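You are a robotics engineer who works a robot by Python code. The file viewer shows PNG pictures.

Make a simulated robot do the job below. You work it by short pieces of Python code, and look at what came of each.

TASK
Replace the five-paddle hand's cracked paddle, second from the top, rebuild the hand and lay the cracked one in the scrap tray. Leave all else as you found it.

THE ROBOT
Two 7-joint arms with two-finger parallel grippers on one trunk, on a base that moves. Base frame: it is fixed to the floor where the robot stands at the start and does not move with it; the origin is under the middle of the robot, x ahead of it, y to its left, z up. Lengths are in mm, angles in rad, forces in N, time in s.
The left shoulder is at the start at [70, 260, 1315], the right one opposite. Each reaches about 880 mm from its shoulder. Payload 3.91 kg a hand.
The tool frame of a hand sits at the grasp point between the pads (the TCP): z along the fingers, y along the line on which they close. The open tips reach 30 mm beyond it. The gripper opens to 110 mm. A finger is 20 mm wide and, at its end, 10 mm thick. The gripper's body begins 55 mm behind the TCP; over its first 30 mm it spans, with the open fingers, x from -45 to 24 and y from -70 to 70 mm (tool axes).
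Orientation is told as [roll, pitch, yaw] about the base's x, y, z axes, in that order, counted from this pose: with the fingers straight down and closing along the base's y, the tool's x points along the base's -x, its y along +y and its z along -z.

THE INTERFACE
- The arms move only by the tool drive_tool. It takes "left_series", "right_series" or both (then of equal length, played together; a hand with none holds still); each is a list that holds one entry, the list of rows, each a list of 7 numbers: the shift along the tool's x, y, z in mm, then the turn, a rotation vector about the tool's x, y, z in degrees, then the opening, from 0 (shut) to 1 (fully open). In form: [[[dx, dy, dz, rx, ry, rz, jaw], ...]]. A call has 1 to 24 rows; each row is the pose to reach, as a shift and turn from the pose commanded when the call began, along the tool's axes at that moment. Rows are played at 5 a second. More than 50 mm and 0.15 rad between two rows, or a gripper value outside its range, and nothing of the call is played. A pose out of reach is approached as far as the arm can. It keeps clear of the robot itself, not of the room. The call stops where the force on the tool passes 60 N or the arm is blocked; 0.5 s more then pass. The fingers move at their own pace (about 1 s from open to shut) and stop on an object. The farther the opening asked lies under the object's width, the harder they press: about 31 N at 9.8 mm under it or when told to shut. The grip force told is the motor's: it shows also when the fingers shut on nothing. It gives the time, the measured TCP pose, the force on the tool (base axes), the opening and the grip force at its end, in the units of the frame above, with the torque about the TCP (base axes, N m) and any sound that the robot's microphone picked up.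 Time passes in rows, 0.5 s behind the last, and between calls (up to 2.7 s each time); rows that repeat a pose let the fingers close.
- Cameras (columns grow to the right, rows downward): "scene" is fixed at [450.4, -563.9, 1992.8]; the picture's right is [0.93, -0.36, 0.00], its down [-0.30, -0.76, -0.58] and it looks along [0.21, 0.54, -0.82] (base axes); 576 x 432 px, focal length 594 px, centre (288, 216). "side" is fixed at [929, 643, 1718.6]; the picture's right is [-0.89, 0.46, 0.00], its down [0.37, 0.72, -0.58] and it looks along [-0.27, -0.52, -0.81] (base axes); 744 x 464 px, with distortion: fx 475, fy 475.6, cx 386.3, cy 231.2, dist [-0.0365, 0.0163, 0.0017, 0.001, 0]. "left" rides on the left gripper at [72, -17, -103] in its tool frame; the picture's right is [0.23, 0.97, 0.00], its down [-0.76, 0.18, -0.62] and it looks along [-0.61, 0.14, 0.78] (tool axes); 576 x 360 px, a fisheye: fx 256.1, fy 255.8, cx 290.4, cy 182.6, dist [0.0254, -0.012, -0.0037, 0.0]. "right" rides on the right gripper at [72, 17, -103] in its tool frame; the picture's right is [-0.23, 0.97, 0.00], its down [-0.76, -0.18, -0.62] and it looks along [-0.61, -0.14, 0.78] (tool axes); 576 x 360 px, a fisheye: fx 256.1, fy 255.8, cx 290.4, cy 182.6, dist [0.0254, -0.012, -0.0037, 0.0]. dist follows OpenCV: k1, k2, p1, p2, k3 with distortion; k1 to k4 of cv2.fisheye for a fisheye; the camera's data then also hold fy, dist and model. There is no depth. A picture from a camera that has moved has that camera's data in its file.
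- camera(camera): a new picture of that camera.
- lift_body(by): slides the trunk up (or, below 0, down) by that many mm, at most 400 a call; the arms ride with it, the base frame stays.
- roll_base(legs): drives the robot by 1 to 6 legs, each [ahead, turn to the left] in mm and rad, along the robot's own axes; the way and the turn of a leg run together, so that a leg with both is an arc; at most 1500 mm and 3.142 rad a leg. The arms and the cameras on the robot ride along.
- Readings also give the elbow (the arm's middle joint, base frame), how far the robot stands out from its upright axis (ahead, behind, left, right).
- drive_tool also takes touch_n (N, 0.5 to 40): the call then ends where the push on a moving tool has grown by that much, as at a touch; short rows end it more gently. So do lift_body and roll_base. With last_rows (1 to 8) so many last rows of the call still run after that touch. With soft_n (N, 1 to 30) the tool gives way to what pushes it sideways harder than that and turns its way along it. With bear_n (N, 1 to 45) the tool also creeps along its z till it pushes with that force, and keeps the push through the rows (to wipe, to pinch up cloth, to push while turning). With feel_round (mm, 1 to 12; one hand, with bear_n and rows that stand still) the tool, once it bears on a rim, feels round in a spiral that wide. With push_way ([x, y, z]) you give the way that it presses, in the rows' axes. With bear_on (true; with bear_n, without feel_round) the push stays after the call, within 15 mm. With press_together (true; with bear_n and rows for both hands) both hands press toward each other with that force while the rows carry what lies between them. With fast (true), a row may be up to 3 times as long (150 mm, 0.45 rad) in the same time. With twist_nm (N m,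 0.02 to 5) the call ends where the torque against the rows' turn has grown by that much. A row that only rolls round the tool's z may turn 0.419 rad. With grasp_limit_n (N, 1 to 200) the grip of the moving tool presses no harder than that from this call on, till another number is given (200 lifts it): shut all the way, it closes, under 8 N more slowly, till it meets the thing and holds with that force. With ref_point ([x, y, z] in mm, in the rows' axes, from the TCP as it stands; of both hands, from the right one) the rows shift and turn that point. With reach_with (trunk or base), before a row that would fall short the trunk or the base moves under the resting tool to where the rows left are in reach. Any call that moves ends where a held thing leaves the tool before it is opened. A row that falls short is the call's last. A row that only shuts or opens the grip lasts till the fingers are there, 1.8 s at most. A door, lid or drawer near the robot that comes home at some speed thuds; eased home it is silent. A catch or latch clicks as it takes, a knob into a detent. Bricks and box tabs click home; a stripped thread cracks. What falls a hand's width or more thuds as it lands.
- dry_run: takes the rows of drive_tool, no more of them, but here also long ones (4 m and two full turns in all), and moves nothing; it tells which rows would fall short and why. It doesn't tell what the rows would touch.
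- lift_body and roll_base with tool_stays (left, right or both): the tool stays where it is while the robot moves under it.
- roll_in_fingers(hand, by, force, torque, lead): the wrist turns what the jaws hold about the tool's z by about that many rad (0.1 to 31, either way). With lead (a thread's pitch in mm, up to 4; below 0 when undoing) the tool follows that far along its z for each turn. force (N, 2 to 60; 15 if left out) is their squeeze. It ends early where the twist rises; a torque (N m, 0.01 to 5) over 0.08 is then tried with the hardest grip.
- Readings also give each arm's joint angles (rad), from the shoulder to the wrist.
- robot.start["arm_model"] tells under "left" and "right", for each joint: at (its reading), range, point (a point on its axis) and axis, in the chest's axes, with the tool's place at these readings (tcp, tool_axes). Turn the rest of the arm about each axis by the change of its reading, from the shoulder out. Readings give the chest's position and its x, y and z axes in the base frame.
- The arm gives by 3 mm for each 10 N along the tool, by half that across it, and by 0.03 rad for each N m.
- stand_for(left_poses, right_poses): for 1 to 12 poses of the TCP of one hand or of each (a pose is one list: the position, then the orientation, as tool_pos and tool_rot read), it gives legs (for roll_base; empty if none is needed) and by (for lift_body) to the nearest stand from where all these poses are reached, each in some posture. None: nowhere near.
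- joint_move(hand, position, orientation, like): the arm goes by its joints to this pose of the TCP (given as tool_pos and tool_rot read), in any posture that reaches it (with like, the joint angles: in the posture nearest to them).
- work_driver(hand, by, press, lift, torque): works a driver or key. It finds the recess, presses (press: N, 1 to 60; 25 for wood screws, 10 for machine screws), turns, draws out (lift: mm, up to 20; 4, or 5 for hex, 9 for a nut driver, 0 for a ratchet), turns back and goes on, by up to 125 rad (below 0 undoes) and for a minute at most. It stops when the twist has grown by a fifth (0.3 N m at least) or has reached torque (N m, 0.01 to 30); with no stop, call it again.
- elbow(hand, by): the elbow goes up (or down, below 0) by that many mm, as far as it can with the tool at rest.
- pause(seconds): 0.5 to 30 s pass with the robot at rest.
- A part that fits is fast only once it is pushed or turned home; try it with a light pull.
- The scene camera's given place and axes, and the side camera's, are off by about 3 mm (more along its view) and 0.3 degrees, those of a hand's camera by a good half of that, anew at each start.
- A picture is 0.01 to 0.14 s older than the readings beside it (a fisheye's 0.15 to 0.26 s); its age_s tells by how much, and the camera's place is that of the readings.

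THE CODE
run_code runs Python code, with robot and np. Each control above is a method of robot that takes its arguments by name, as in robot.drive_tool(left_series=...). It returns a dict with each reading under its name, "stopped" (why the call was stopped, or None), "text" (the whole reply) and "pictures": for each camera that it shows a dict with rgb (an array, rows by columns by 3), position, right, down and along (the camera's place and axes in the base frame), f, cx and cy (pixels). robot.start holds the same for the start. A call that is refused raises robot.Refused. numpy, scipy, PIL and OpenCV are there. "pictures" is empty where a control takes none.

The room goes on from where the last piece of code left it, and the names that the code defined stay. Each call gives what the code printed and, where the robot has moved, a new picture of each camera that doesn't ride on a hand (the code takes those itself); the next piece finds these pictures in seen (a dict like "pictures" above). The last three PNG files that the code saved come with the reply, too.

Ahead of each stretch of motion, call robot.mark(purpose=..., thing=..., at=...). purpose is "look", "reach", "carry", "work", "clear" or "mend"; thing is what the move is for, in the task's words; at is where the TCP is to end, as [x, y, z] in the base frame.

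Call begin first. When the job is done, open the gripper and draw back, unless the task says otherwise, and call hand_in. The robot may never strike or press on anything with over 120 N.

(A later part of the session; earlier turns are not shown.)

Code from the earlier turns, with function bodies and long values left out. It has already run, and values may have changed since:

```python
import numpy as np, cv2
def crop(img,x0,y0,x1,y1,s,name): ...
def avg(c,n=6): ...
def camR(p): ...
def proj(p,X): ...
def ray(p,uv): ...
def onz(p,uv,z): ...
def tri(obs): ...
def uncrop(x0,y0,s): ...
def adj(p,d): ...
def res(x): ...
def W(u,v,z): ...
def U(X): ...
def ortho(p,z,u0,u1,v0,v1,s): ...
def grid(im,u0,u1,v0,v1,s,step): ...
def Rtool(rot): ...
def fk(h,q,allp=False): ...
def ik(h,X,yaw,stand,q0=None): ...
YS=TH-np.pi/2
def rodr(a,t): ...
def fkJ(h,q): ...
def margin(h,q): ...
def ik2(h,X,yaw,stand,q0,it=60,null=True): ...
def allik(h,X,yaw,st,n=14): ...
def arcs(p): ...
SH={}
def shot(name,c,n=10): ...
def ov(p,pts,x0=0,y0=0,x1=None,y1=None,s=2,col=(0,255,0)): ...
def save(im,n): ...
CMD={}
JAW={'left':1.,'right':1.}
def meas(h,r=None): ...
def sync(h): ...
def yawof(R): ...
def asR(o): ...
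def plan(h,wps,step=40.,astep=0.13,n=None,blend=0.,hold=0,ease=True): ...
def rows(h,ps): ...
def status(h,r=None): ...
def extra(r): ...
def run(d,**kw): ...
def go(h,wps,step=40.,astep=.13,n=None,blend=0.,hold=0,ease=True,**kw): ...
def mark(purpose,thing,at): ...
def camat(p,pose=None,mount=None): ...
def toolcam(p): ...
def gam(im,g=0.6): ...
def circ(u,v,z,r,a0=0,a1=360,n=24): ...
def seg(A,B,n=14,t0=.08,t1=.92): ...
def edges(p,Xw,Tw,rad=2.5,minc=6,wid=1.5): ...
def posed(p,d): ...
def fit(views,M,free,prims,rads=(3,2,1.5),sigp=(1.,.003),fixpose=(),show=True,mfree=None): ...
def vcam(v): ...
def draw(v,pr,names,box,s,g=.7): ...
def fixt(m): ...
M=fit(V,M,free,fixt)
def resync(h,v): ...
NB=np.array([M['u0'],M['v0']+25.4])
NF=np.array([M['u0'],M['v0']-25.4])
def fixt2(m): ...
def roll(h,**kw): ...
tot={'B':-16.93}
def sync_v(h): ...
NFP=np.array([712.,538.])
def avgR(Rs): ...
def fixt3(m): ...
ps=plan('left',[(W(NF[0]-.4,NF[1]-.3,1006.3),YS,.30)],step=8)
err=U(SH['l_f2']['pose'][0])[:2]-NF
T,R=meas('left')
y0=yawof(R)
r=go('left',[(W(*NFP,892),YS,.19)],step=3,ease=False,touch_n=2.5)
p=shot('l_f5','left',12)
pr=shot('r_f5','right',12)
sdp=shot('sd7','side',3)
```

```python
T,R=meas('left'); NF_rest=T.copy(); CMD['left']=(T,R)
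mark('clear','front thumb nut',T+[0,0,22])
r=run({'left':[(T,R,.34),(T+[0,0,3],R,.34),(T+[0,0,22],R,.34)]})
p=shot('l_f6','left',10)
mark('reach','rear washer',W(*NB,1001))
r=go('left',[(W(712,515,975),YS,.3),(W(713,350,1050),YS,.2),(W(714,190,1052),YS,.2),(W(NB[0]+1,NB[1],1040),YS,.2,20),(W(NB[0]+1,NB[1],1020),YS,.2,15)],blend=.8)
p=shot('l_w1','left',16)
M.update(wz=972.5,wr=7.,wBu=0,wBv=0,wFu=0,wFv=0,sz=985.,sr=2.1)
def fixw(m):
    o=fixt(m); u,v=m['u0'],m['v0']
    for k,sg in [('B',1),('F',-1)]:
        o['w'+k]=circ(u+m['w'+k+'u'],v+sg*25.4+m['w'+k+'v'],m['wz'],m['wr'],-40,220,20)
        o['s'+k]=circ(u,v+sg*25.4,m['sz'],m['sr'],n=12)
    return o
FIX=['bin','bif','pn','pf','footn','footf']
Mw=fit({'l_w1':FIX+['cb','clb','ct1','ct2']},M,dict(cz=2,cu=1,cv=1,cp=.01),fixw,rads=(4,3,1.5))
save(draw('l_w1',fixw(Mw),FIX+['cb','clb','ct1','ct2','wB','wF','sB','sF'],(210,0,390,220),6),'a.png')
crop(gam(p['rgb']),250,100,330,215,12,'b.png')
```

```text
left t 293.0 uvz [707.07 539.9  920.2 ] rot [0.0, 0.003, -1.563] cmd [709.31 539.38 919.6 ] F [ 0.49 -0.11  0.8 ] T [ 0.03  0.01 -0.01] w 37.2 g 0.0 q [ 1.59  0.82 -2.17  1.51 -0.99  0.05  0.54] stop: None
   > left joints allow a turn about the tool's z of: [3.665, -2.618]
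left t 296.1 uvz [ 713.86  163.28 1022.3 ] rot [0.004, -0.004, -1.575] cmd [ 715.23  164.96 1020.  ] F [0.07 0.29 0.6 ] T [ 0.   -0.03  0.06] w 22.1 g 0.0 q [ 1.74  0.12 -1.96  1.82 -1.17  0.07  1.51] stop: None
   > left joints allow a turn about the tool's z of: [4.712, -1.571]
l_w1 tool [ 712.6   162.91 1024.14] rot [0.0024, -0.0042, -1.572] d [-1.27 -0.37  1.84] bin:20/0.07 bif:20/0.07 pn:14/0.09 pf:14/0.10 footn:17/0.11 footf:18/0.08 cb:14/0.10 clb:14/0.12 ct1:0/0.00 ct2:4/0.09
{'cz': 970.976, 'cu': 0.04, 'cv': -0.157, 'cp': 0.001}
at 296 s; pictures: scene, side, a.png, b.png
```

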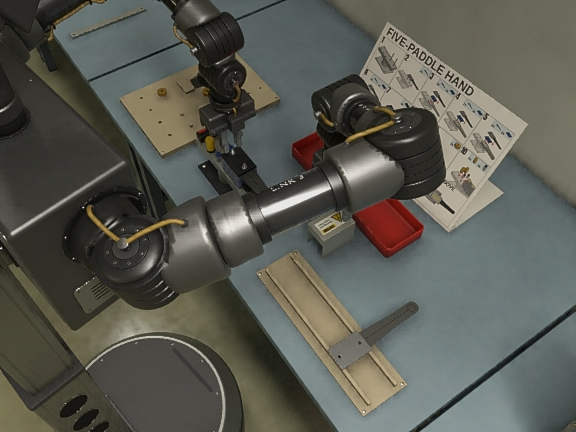

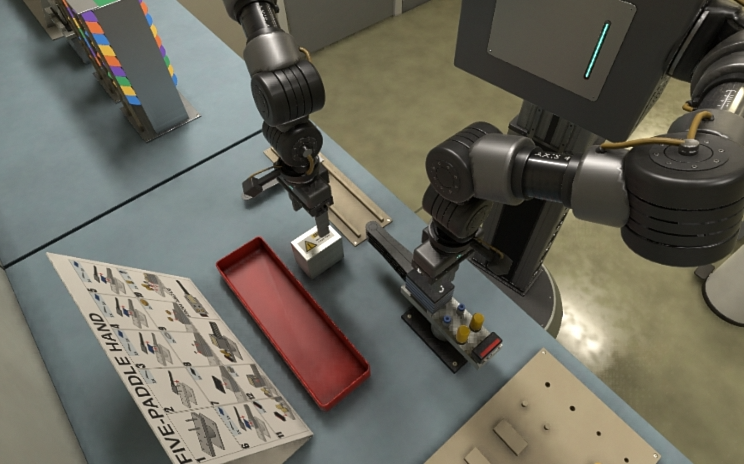

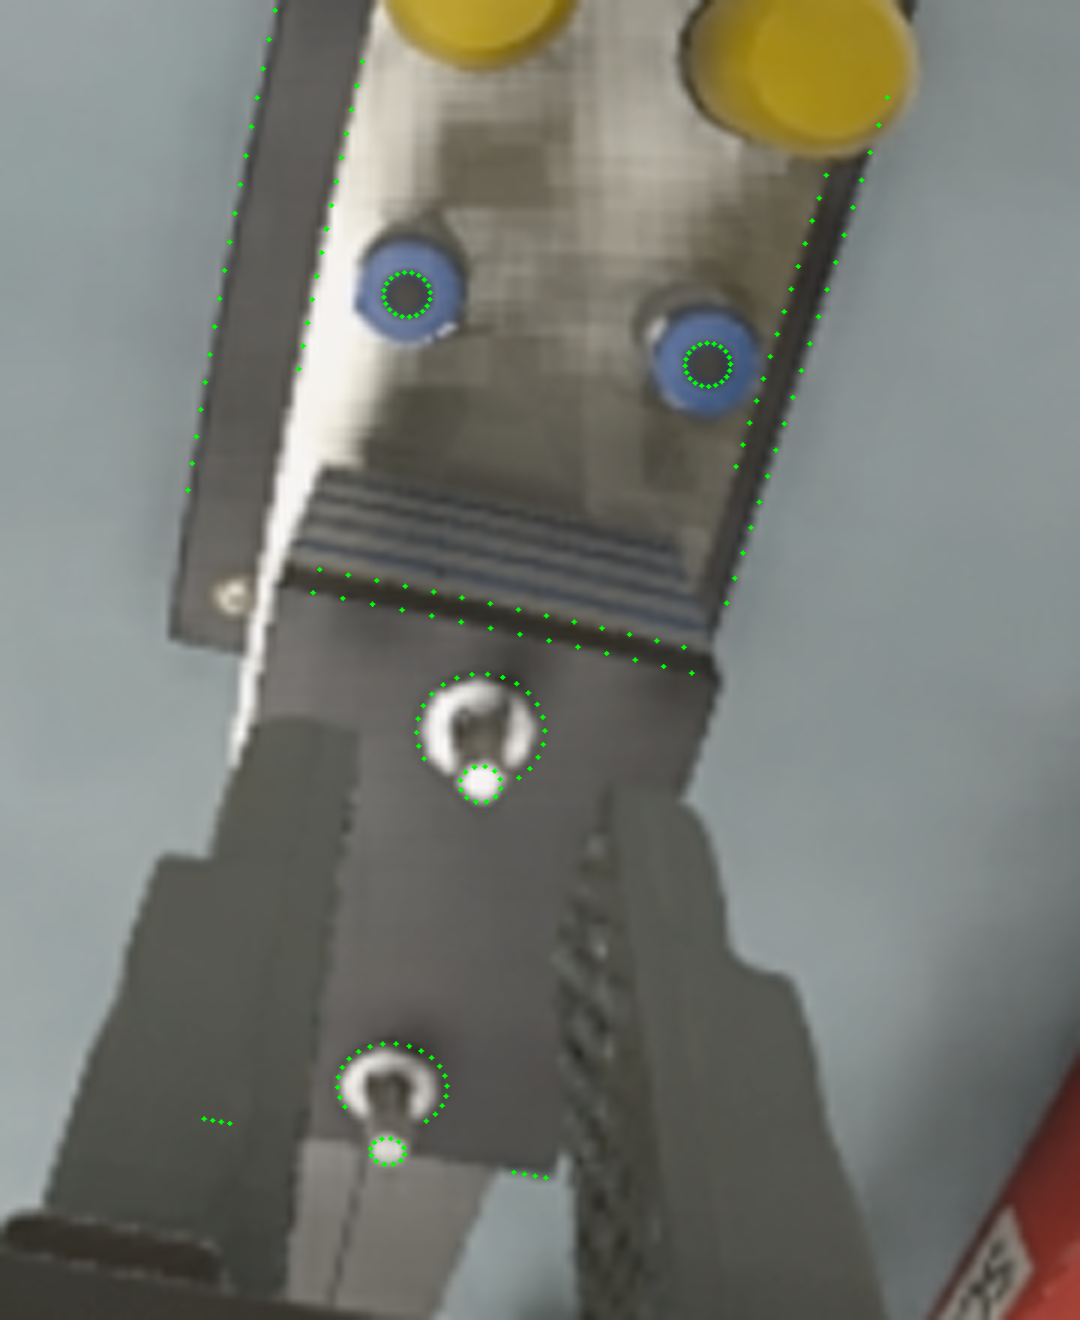

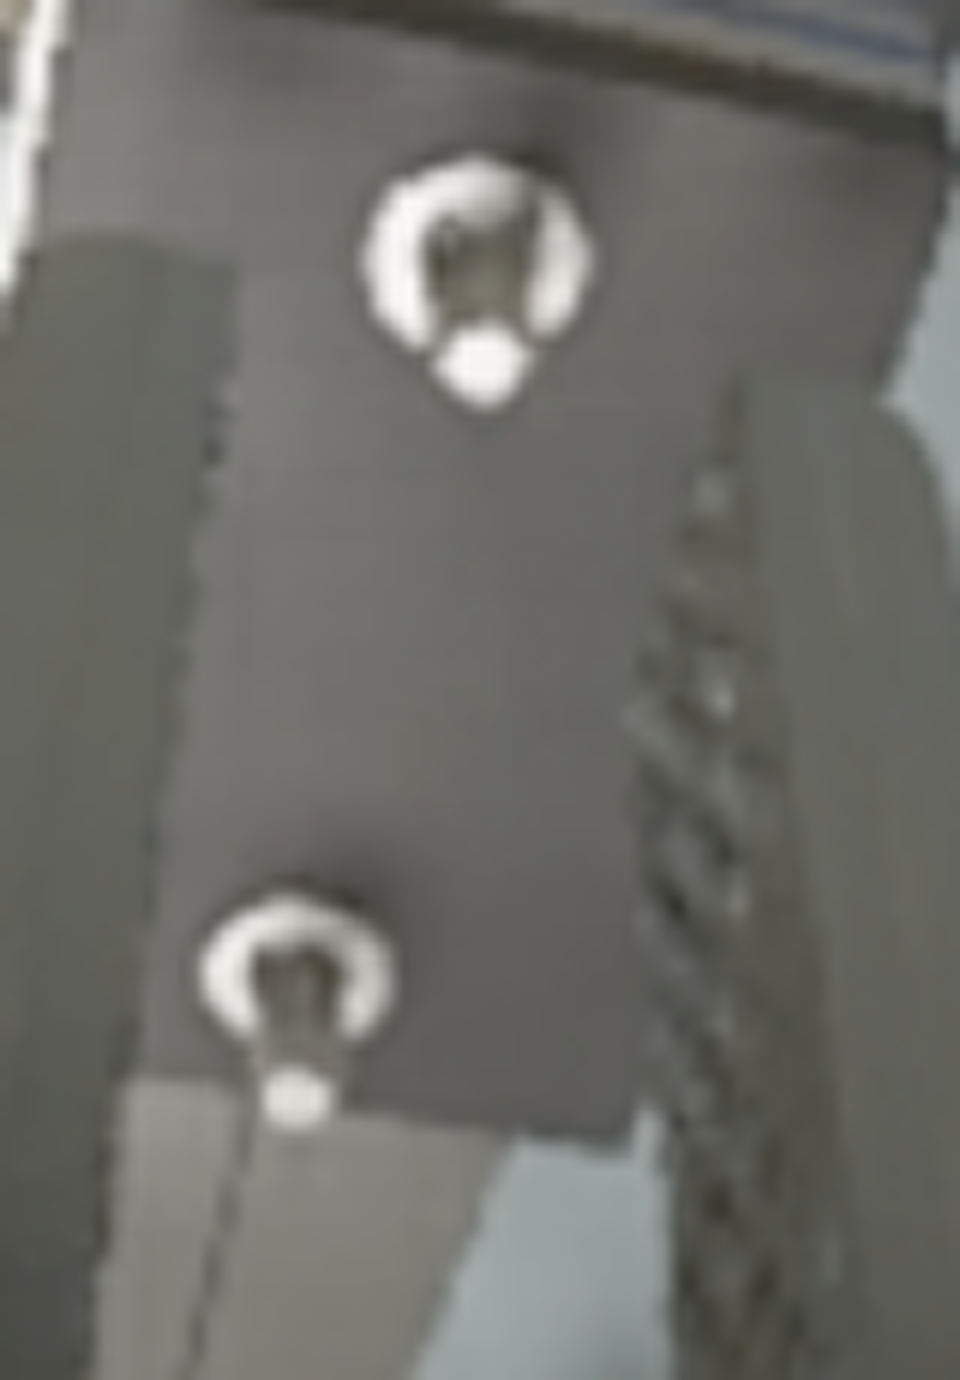

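```python
M=dict(Mw); M['wr']=6.1
M=fit({'l_w1':FIX+['cb','clb','ct2','wB','wF','sB','sF']},M,dict(wr=1,wBu=.3,wBv=.3,wFu=.3,wFv=.3,wz=.5,sz=1,sr=.5),fixw,rads=(2,1.5))
resync('left','l_w1')
r=go('left',[(W(NB[0]-.5,NB[1]-.3,1008),YS,.18)],step=8)
p=shot('l_w2','left',16)
fit({'l_w2':FIX+['cb','clb','wB','wF','sB']},M,{},fixw,rads=(4,3,1.5))
save(draw('l_w2',fixw(M),FIX+['cb','clb','ct1','ct2','wB','wF','sB','sF'],(210,0,390,220),6),'a.png')
```

```text
l_w1 tool [ 712.58  162.84 1024.1 ] rot [0.0026, -0.0034, -1.5719] d [-1.28 -0.44  1.8 ] bin:20/0.07 bif:20/0.07 pn:14/0.08 pf:14/0.10 footn:17/0.11 footf:18/0.08 cb:14/0.11 clb:14/0.11 ct2:4/0.11 wB:20/0.09 wF:20/0.09 sB:12/0.13 sF:12/0.09
{'wr': 5.831, 'wBu': -0.277, 'wBv': 0.121, 'wFu': -0.423, 'wFv': -0.204, 'wz': 972.594, 'sz': 984.552, 'sr': 1.877}
left t 297.4 uvz [ 715.93  166.39 1007.1 ] rot [0.004, -0.004, -1.575] cmd [ 713.73  164.66 1008.  ] F [0.71 0.86 0.1 ] T [-0.04 -0.    0.01] w 19.8 g 0.0 q [ 1.71  0.11 -1.98  1.8  -1.16  0.04  1.49] stop: None
   > left joints allow a turn about the tool's z of: [4.712, -1.571]
l_w2 tool [ 715.01  165.16 1006.41] rot [0.0028, -0.0037, -1.5724] d [-0.92 -1.22 -0.69] bin:20/0.09 bif:20/0.06 pn:14/0.16 pf:14/0.12 footn:18/0.14 footf:18/0.18 cb:10/0.14 clb:14/0.12 wB:20/0.13 wF:20/0.48 sB:12/0.37
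at 297 s; pictures: scene, side, a.png
```

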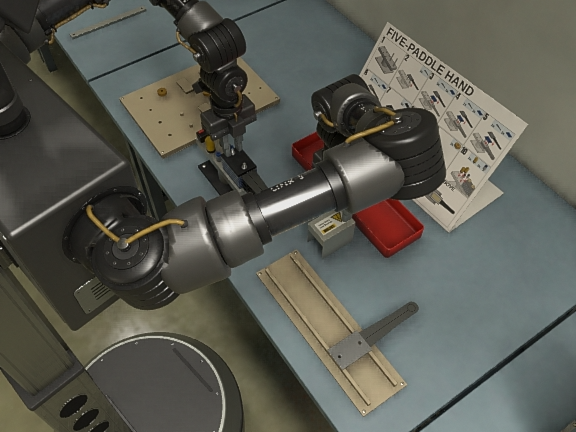

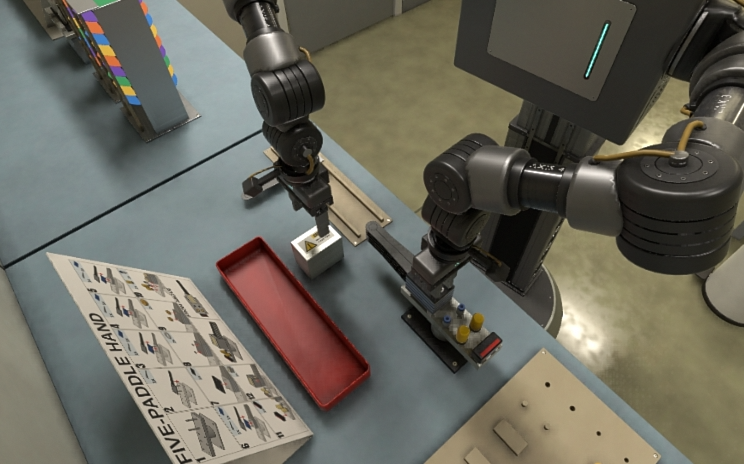

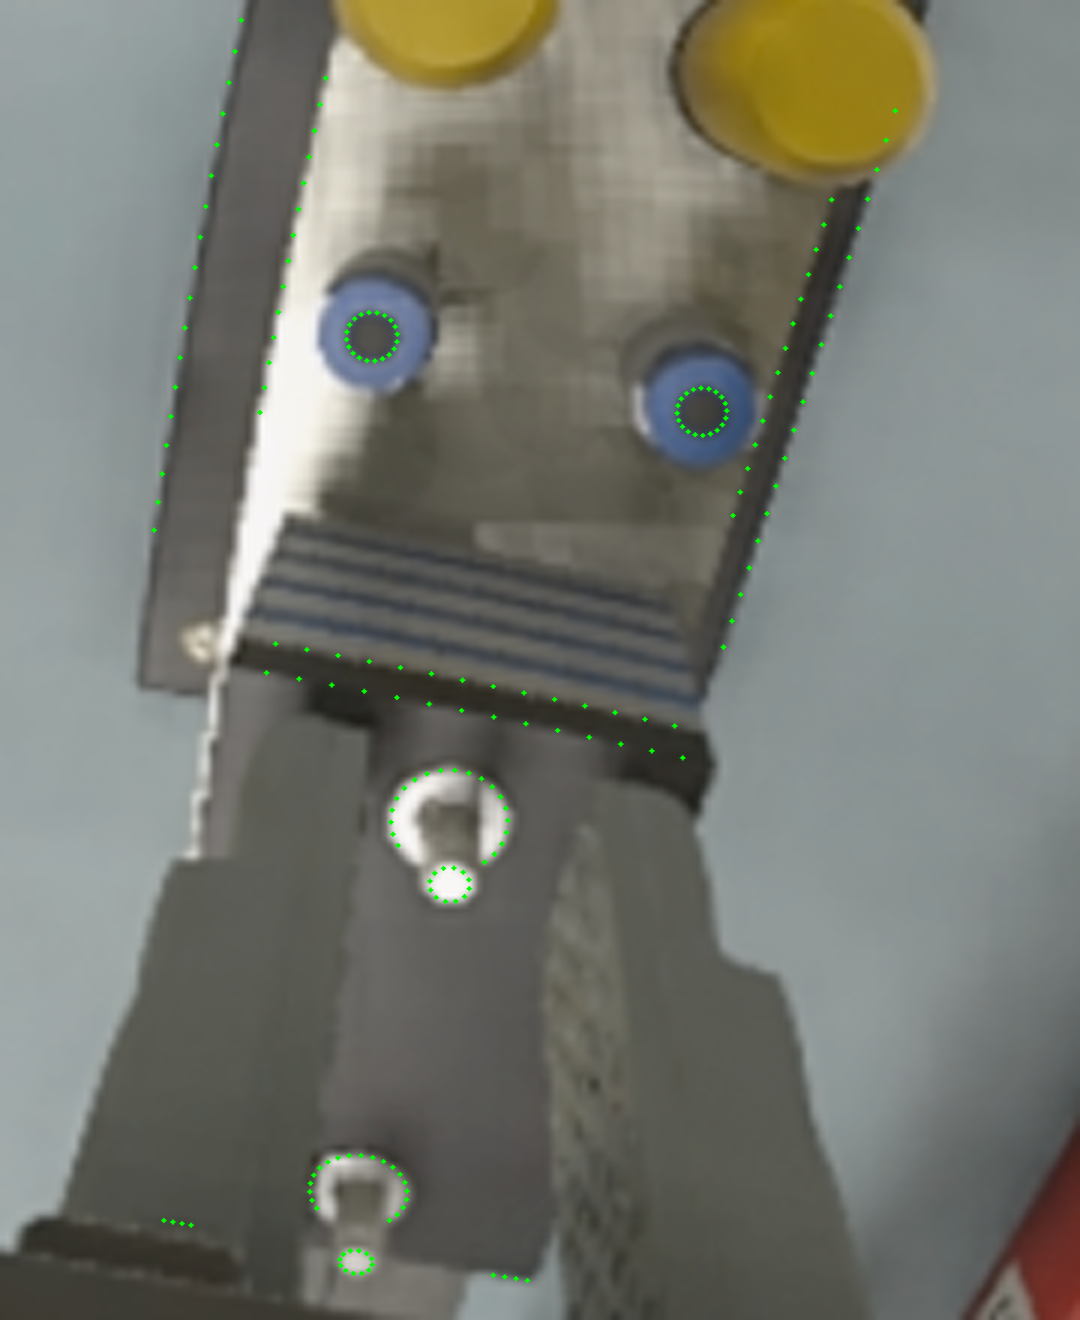

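```python
resync('left','l_w2')
ps=plan('left',[(W(714.2,164.96,1003.5),YS,.18),(W(714.2,164.96,998),YS,.18)],step=1.5,ease=False)
r=run({'left':ps},touch_n=2.0)
p=shot('l_w3','left',16); pr=shot('r_w3','right',12)
fit({'l_w3':FIX+['clb','wB','sB']},M,{},fixw,rads=(4,3,1.5))
save(draw('l_w3',fixw(M),FIX+['cb','clb','ct1','ct2','wB','wF','sB','sF'],(210,0,390,220),6),'a.png')
crop(gam(pr['rgb']),60,210,140,270,16,'b.png')
```

```text
left t 299.1 uvz [ 713.97  167.67 1002.  ] rot [0.003, -0.004, -1.575] cmd [714.2  164.96 998.  ] F [0.82 0.43 0.7 ] T [0.   0.   0.01] w 20.1 g 0.2 q [ 1.71  0.11 -2.    1.8  -1.14  0.04  1.5 ] stop: stopped in row 6 (left hand): the force on the tool changed by as much as was asked; the commanded pose now lies on the row's line, as far along as the tool got
   > left joints allow a turn about the tool's z of: [4.712, -1.571]
   > stopped in row 6 (left hand): the force on the tool changed by as much as was asked; the commanded pose now lies on the row's line, as far along as the tool got
l_w3 tool [ 712.79  166.23 1000.94] rot [0.0033, -0.0035, -1.5733] d [-1.17 -1.43 -1.06] bin:20/0.17 bif:20/0.11 pn:14/0.11 pf:14/0.17 footn:18/0.14 footf:18/0.30 clb:14/0.10 wB:20/0.12 sB:12/0.17
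at 299 s; pictures: scene, side, a.png, b.png
```

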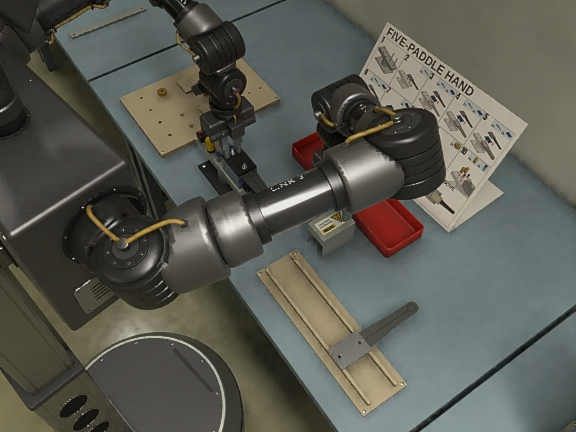

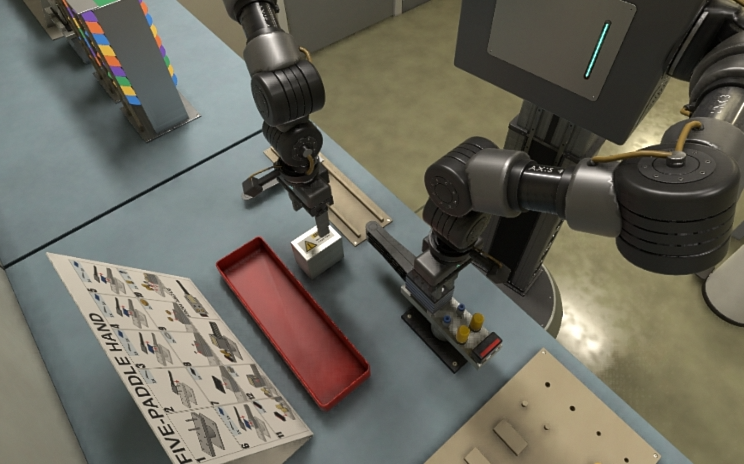

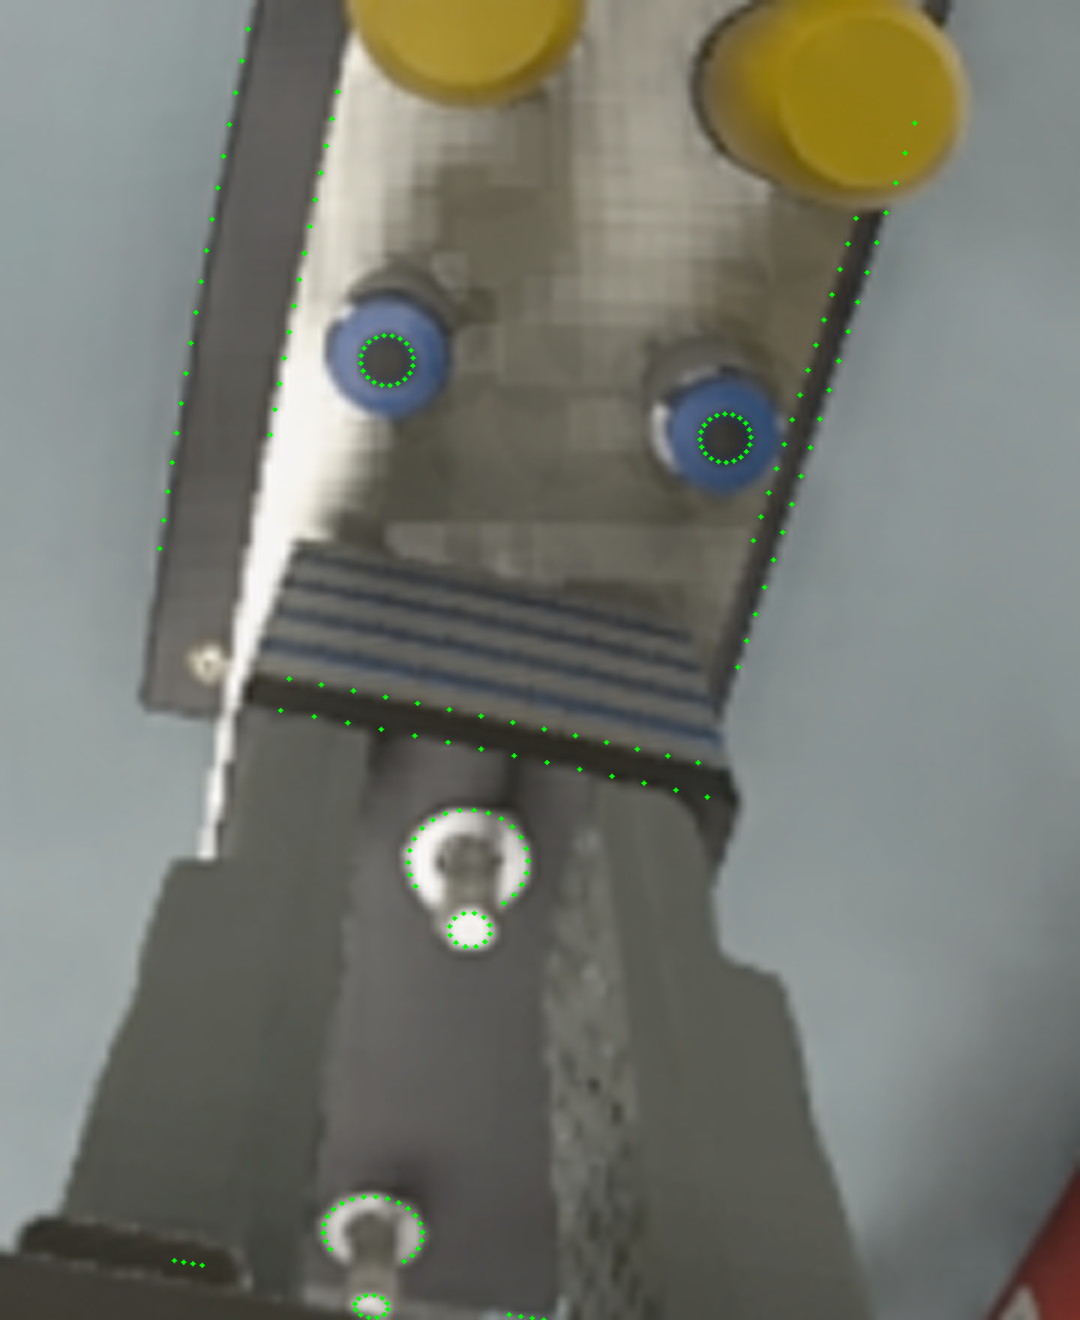

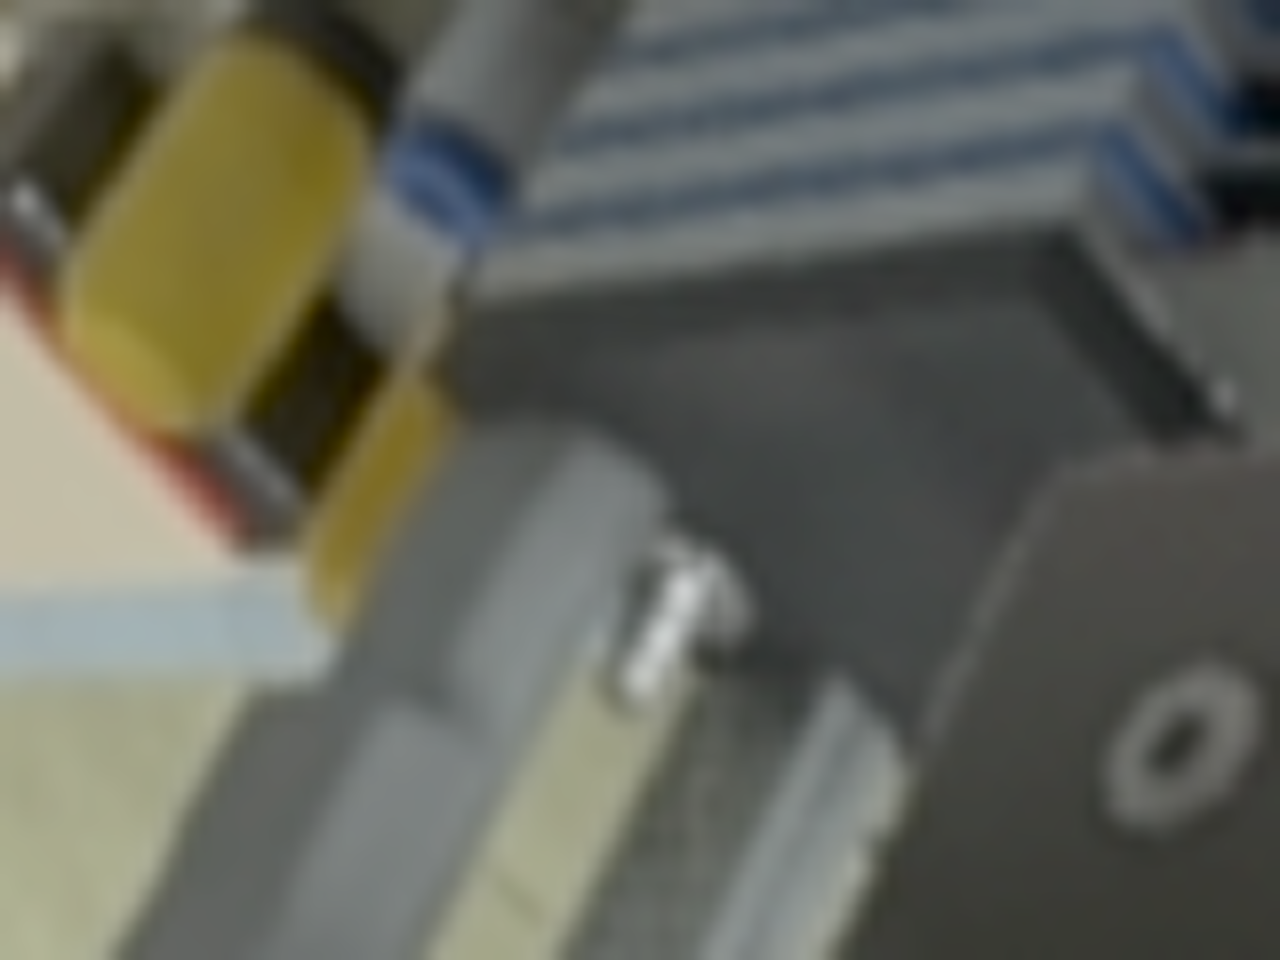

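```python
resync('left','l_w3')
Rc=CMD['left'][1]; tg=W(713.9,165.3,1000.9)
r=run({'left':[(tg,Rc,.15),(tg,Rc,.08),(tg,Rc,.08)]})
p=shot('l_w4','left',16)
m=fit({'l_w4':FIX+['clb','sB']},M,{},fixw,rads=(4,3,1.5))
save(draw('l_w4',fixw(M),FIX+['cb','clb','ct1','ct2','wB','wF','sB','sF'],(210,0,390,220),6),'a.png')
```

```text
left t 299.7 uvz [ 715.07  166.69 1001.7 ] rot [0.003, -0.004, -1.575] cmd [ 713.9  165.3 1000.9] F [-0.14  1.16  0.1 ] T [-0.01  0.01 -0.01] w 10.7 g 8.3 q [ 1.71  0.11 -2.    1.8  -1.14  0.04  1.49] stop: None
   > left_mean force: [0.08, 0.71, 0.87]
   > right_mean force: [0.31, 0.28, 0.43]
   > left joints allow a turn about the tool's z of: [4.712, -1.571]
l_w4 tool [ 713.94  165.86 1000.88] rot [0.0026, -0.0032, -1.5722] d [-1.13 -0.83 -0.82] bin:20/0.13 bif:20/0.14 pn:14/0.13 pf:14/0.14 footn:18/0.12 footf:18/0.31 clb:14/0.15 sB:12/0.20
at 300 s; pictures: scene, side, a.png
```

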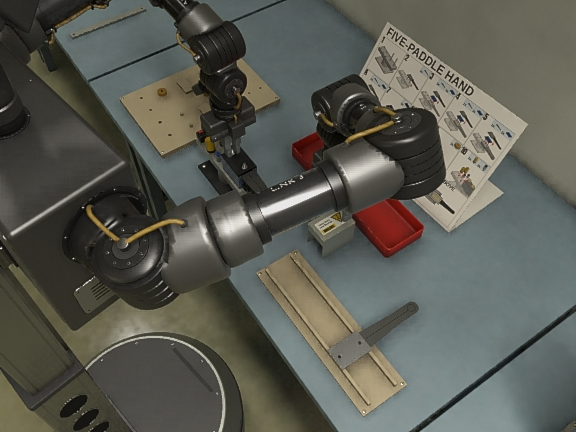

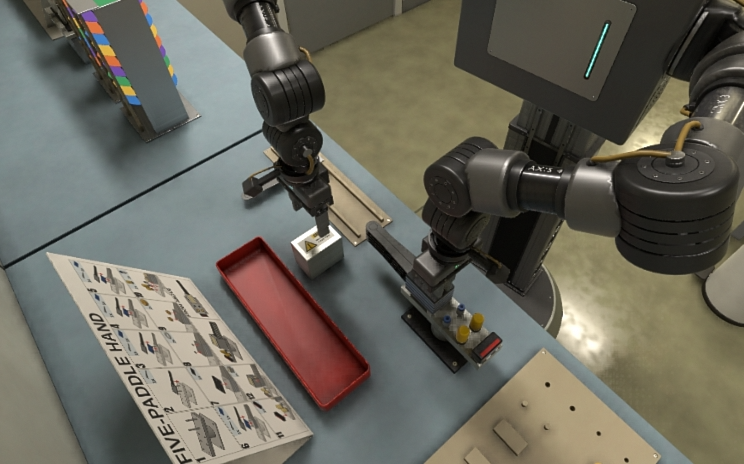

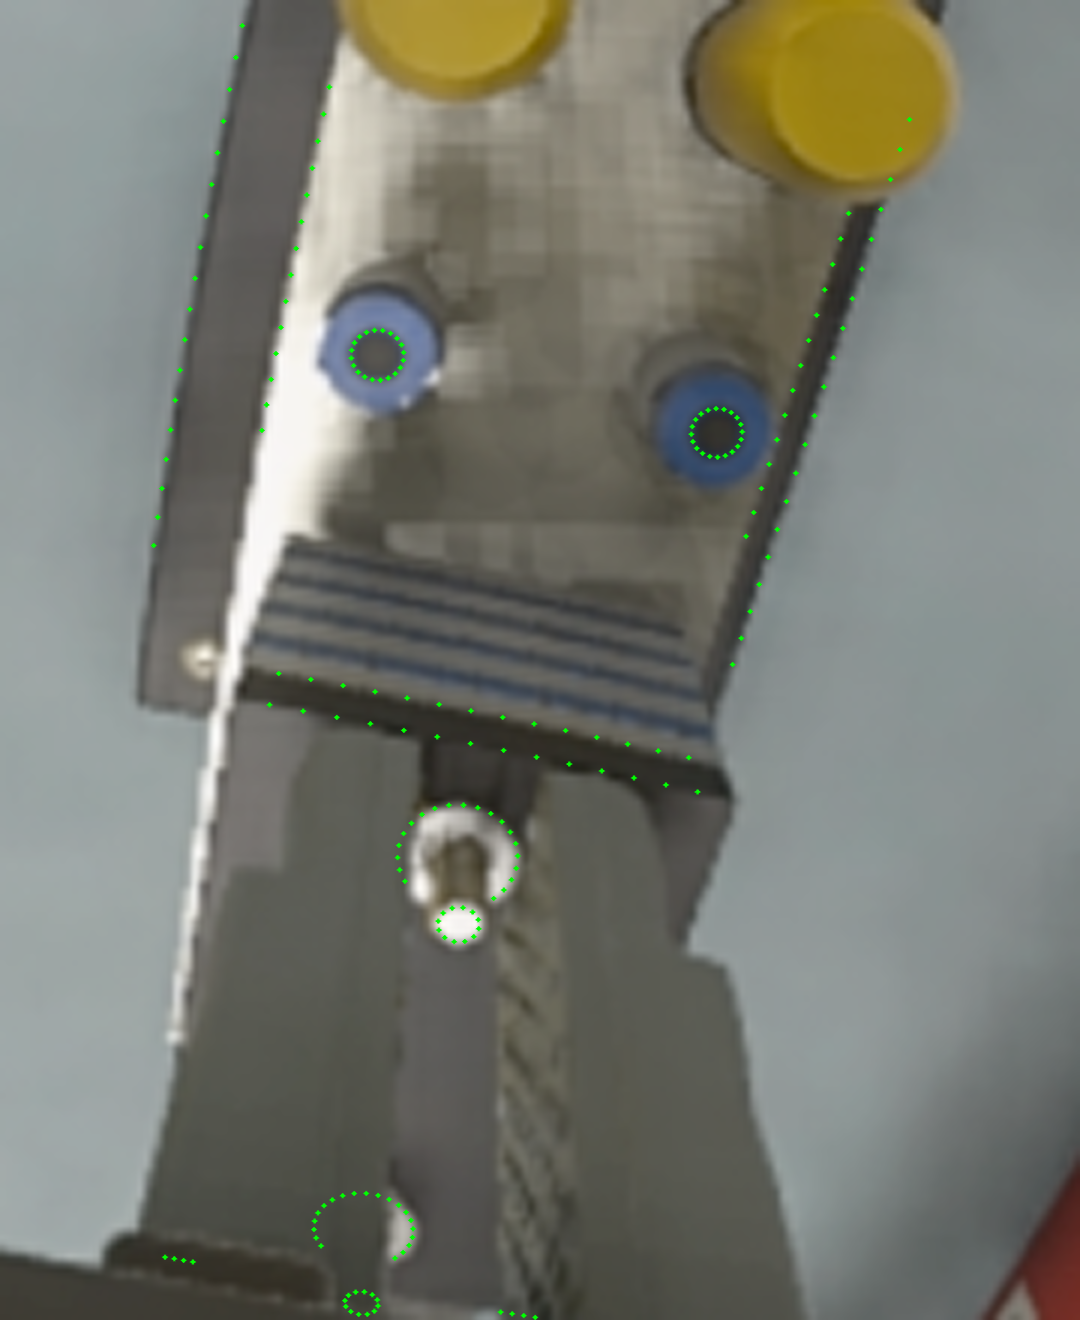

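```python
mark('carry','rear washer',W(715,437.4,905))
T=CMD['left'][0]
r=go('left',[(T+[0,0,22],Rc,.08)],step=4)
p=shot('l_w5','left',16); pr=shot('r_w5','right',12)
m=fit({'l_w5':FIX+['clb','cb']},M,{},fixw,rads=(4,3,1.5))
crop(gam(p['rgb']),250,100,330,190,12,'a.png')
crop(gam(pr['rgb']),60,220,140,280,16,'b.png')
```

```text
left t 301.6 uvz [ 715.41  165.48 1023.1 ] rot [0.003, -0.004, -1.575] cmd [ 713.9  165.3 1022.9] F [-0.62 -0.47  0.4 ] T [ 0.03 -0.02  0.  ] w 10.7 g 9.0 q [ 1.75  0.12 -1.97  1.82 -1.16  0.08  1.51] stop: None
   > left joints allow a turn about the tool's z of: [4.712, -1.571]
l_w5 tool [ 713.94  165.32 1022.59] rot [0.0027, -0.0061, -1.5721] d [-1.47 -0.16 -0.51] bin:20/0.11 bif:20/0.10 pn:14/0.10 pf:14/0.09 footn:18/0.10 footf:18/0.08 clb:14/0.12 cb:14/0.18
at 302 s; pictures: scene, side, a.png, b.png
```

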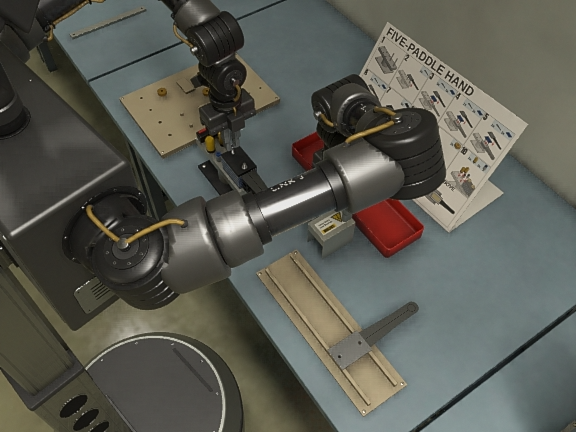

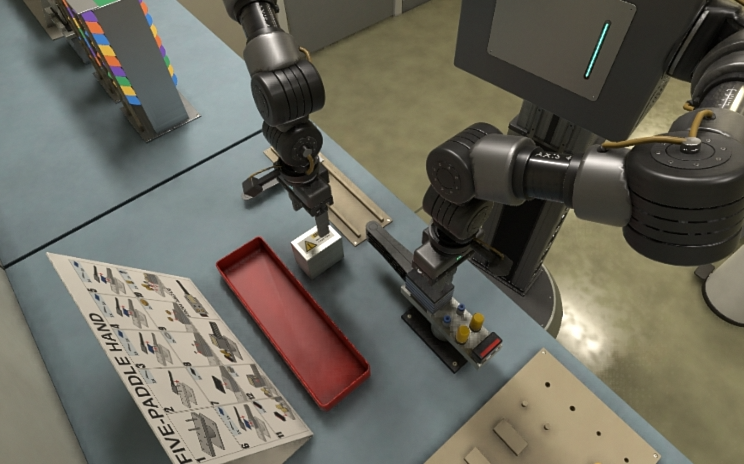

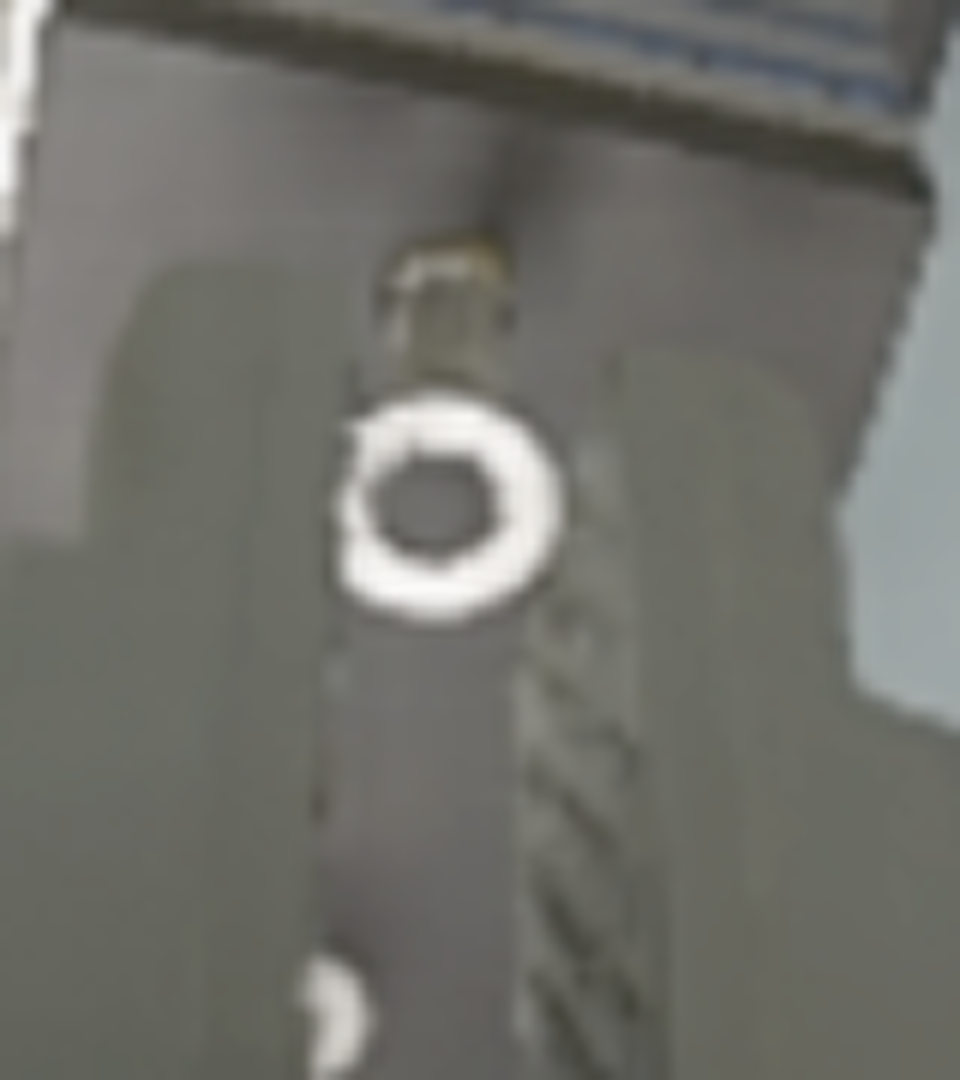

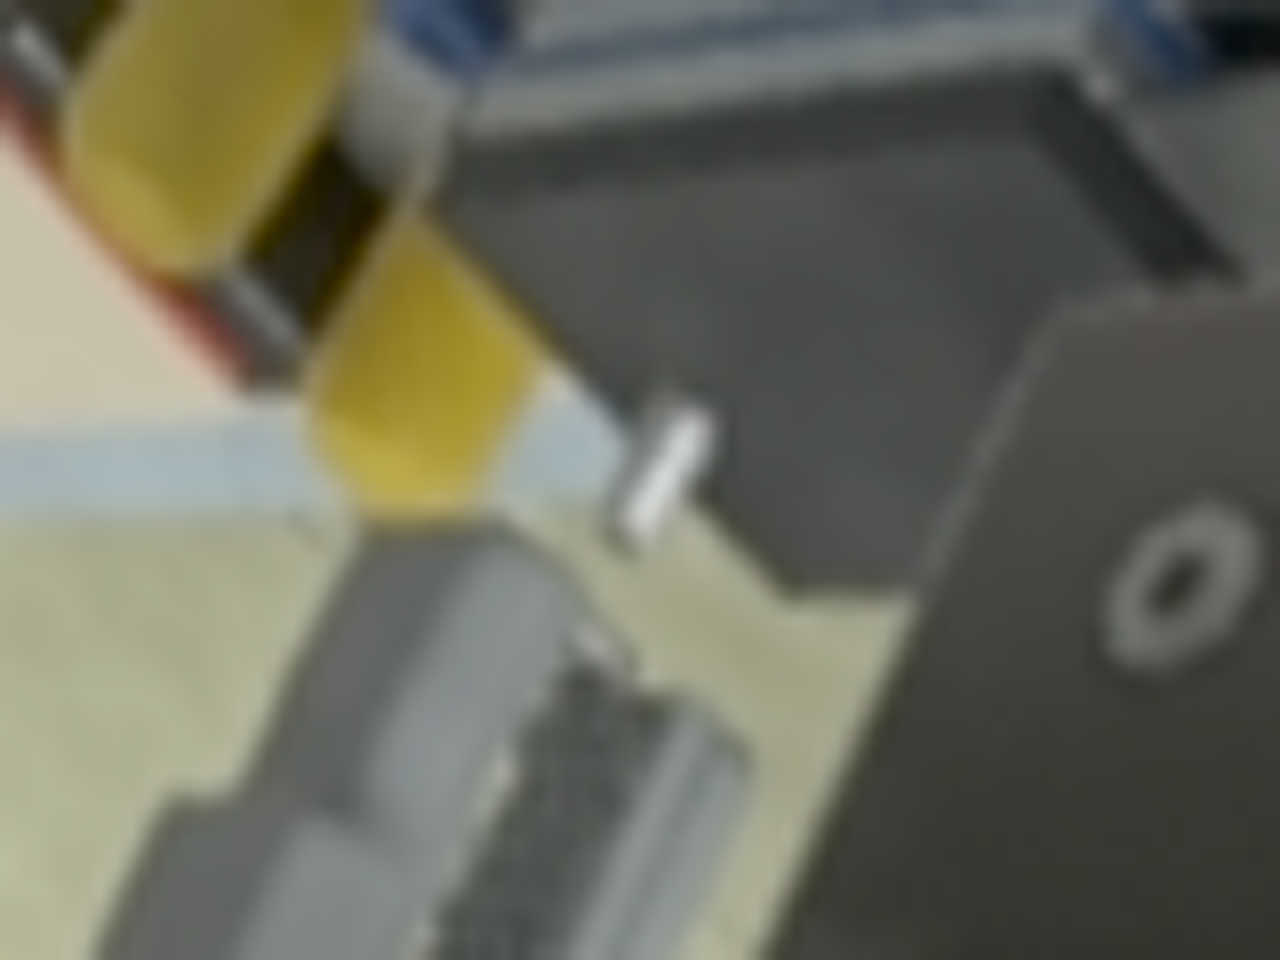

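```python
WBP=np.array([684.,425.]); WFP=np.array([684.,380.])
mark('carry','rear washer',W(*WBP,896))
r=go('left',[(W(714,175,1042),YS,.08,20),(W(700,320,1035),YS,.08),(W(686,412,970),YS,.08),(W(*WBP,935),YS,.08,30),(W(*WBP,906),YS,.08,18)],blend=.8)
r=go('left',[(W(*WBP,890),YS,.08)],step=2.5,ease=False,touch_n=2.)
p=shot('l_w6','left',12)
crop(gam(p['rgb']),100,0,480,230,4,'a.png')
```

```text
left t 304.5 uvz [685.41 425.22 904.5 ] rot [0.003, -0.004, -1.575] cmd [684. 425. 906.] F [ 0.31  0.03 -0.2 ] T [-0.03  0.02 -0.04] w 10.7 g 8.5 q [ 1.54  0.7  -2.14  1.76 -0.99 -0.13  0.86] stop: None
   > left joints allow a turn about the tool's z of: [3.84, -2.269]
left t 306.2 uvz [685.19 425.17 896.  ] rot [0.003, -0.004, -1.575] cmd [684. 425. 890.] F [ 0.44  0.1  -0.6 ] T [ 0.    0.02 -0.01] w 10.7 g 8.1 q [ 1.52  0.69 -2.14  1.75 -0.98 -0.13  0.84] stop: stopped in row 6 (left hand): the force on the tool changed by as much as was asked; the commanded pose now lies on the row's line, as far along as the tool got
   > left joints allow a turn about the tool's z of: [3.84, -2.269]
   > stopped in row 6 (left hand): the force on the tool changed by as much as was asked; the commanded pose now lies on the row's line, as far along as the tool got
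at 306 s; pictures: scene, side, a.png
```

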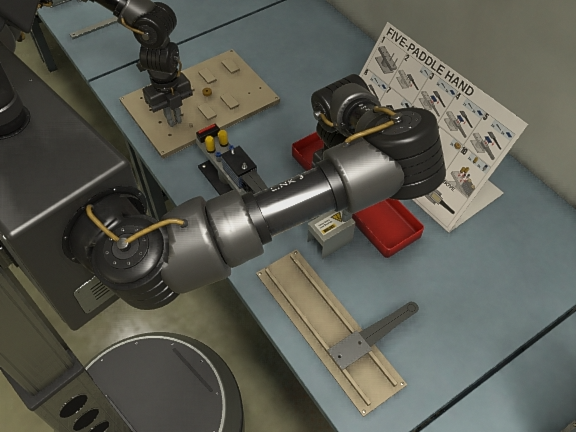

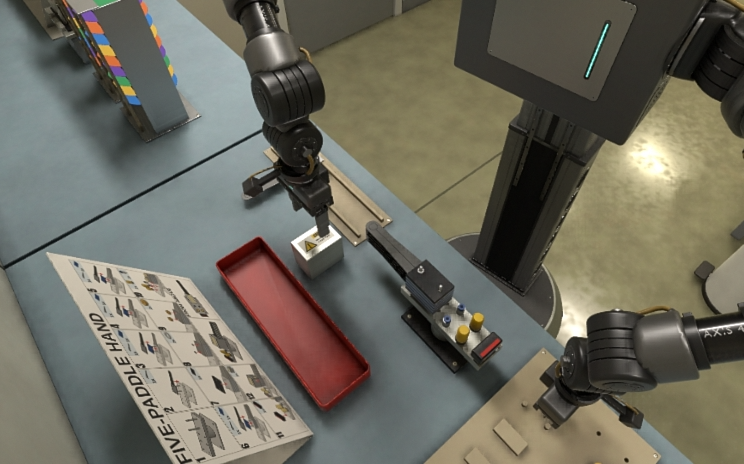

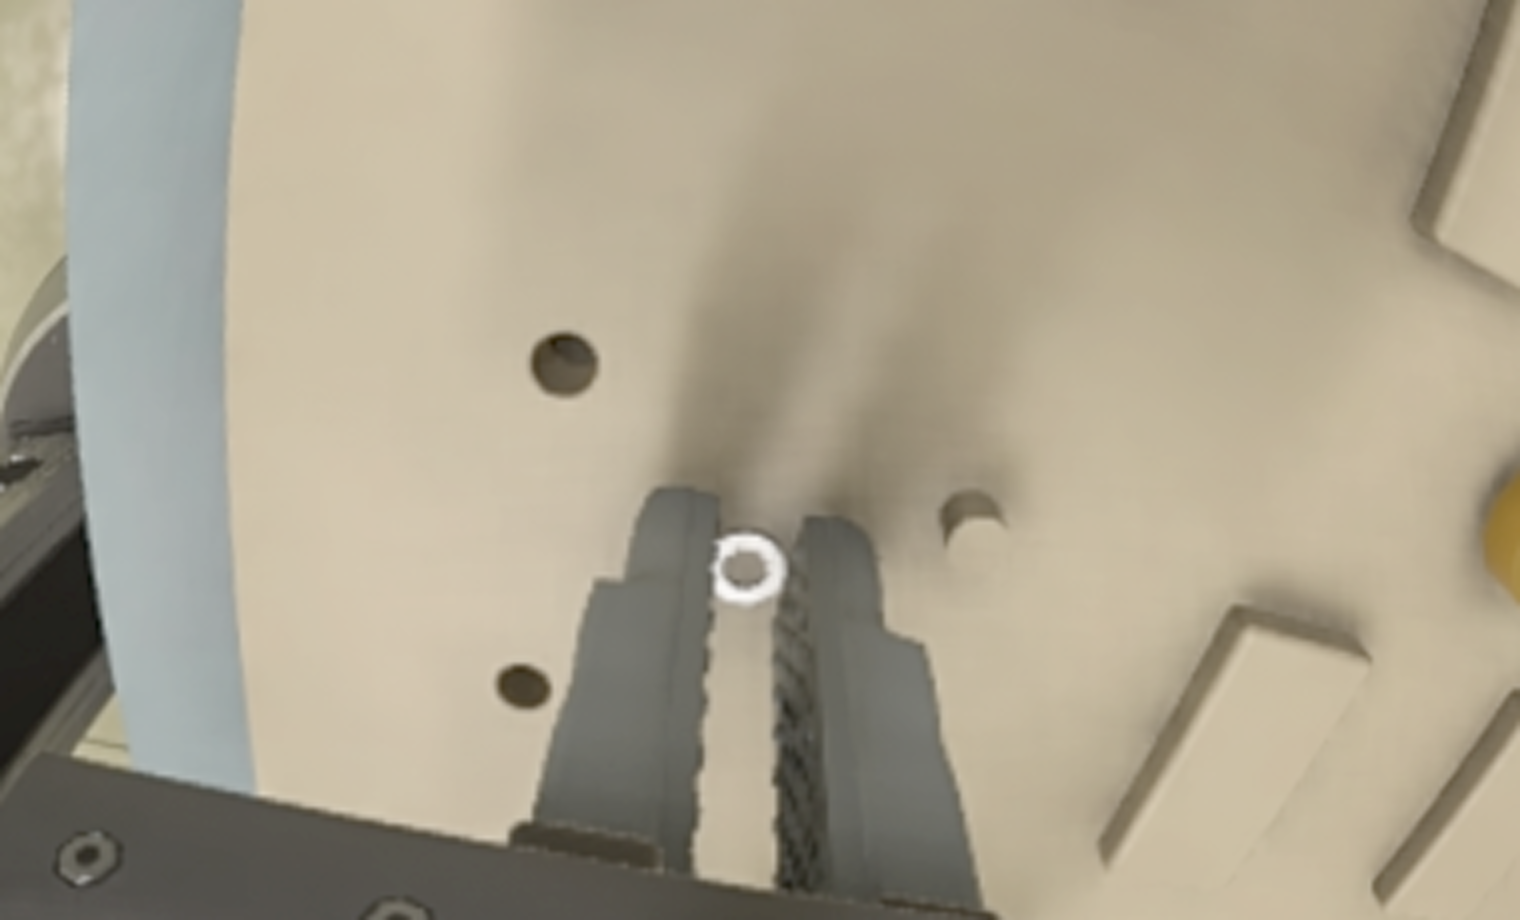

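```python
T,R=meas('left'); WB_rest=T.copy(); CMD['left']=(T,R)
mark('clear','rear washer',T+[0,0,20])
r=run({'left':[(T,R,.18),(T+[0,0,2],R,.18),(T+[0,0,20],R,.18)]})
p=shot('l_w7','left',10)
mark('reach','front washer',W(*NF,1001))
r=go('left',[(W(686,415,970),YS,.18),(W(700,320,1040),YS,.18),(W(714,135,1048),YS,.18),(W(NF[0],NF[1],1036),YS,.18,20),(W(NF[0],NF[1],1019),YS,.18,12)],blend=.8)
p=shot('l_x1','left',16)
def fixw(m):
    o=fixt(m); u,v=m['u0'],m['v0']
    for k,sg in [('B',1),('F',-1)]:
        o['w'+k]=circ(u+m['w'+k+'u'],v+sg*25.4+m['w'+k+'v'],m['wz'],m['wr'],-40,220,20)
        o['s'+k]=circ(u,v+sg*25.4,m['sz'],m['sr'],n=12)
    c,s=np.cos(m['cp']),np.sin(m['cp']); f=lambda x,y:(u+m['cu']+c*x-s*y,v+m['cv']+s*x+c*y,m['cz'])
    o['cn2']=seg(f(-m['ca'],5),f(-m['ca'],37)); o['cf2']=seg(f(m['ca'],5),f(m['ca'],37))
    o['footn2']=seg((u-m['fw'],v-12,m['fz']),(u-m['fw'],v+60,m['fz']),16); o['footf2']=seg((u+m['fw'],v+25,m['fz']),(u+m['fw'],v+70,m['fz']),10)
    o['pf2']=seg((u+m['pw'],v+40,m['pz']),(u+m['pw'],v+62,m['pz']),8)
    return o
nmF=['footn2','footf2','pf2','cn2','cf2','cb','wF','sF']
fit({'l_x1':nmF},M,{},fixw,rads=(4,3,1.5))
save(draw('l_x1',fixw(M),nmF+['sB'],(210,0,390,200),7),'a.png')
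crop(gam(SH['l_w7']['rgb']),100,0,480,230,4,'b.png')
```

```text
left t 307.6 uvz [686.67 423.59 916.3 ] rot [0.003, -0.004, -1.575] cmd [685.19 425.17 916.  ] F [ 0.85 -0.3   0.2 ] T [-0.03 -0.01  0.02] w 19.7 g 0.2 q [ 1.56  0.71 -2.12  1.78 -1.02 -0.12  0.87] stop: None
   > left joints allow a turn about the tool's z of: [4.014, -2.094]
left t 310.7 uvz [ 715.36  115.17 1019.9 ] rot [0.0, -0.004, -1.569] cmd [ 714.23  114.16 1019.  ] F [0.6  0.37 0.4 ] T [ 0.03 -0.03  0.02] w 19.7 g 0.0 q [ 1.73 -0.01 -1.95  1.73 -1.17  0.1   1.57] stop: None
   > left joints allow a turn about the tool's z of: [4.712, -1.396]
l_x1 tool [ 714.19  113.52 1019.05] rot [0.0009, -0.003, -1.5655] d [-1.17 -1.65 -0.85] footn2:13/0.10 footf2:9/0.07 pf2:8/0.07 cn2:14/0.12 cf2:14/0.16 cb:14/0.26 wF:20/0.15 sF:12/0.18
at 311 s; pictures: scene, side, a.png, b.png
```

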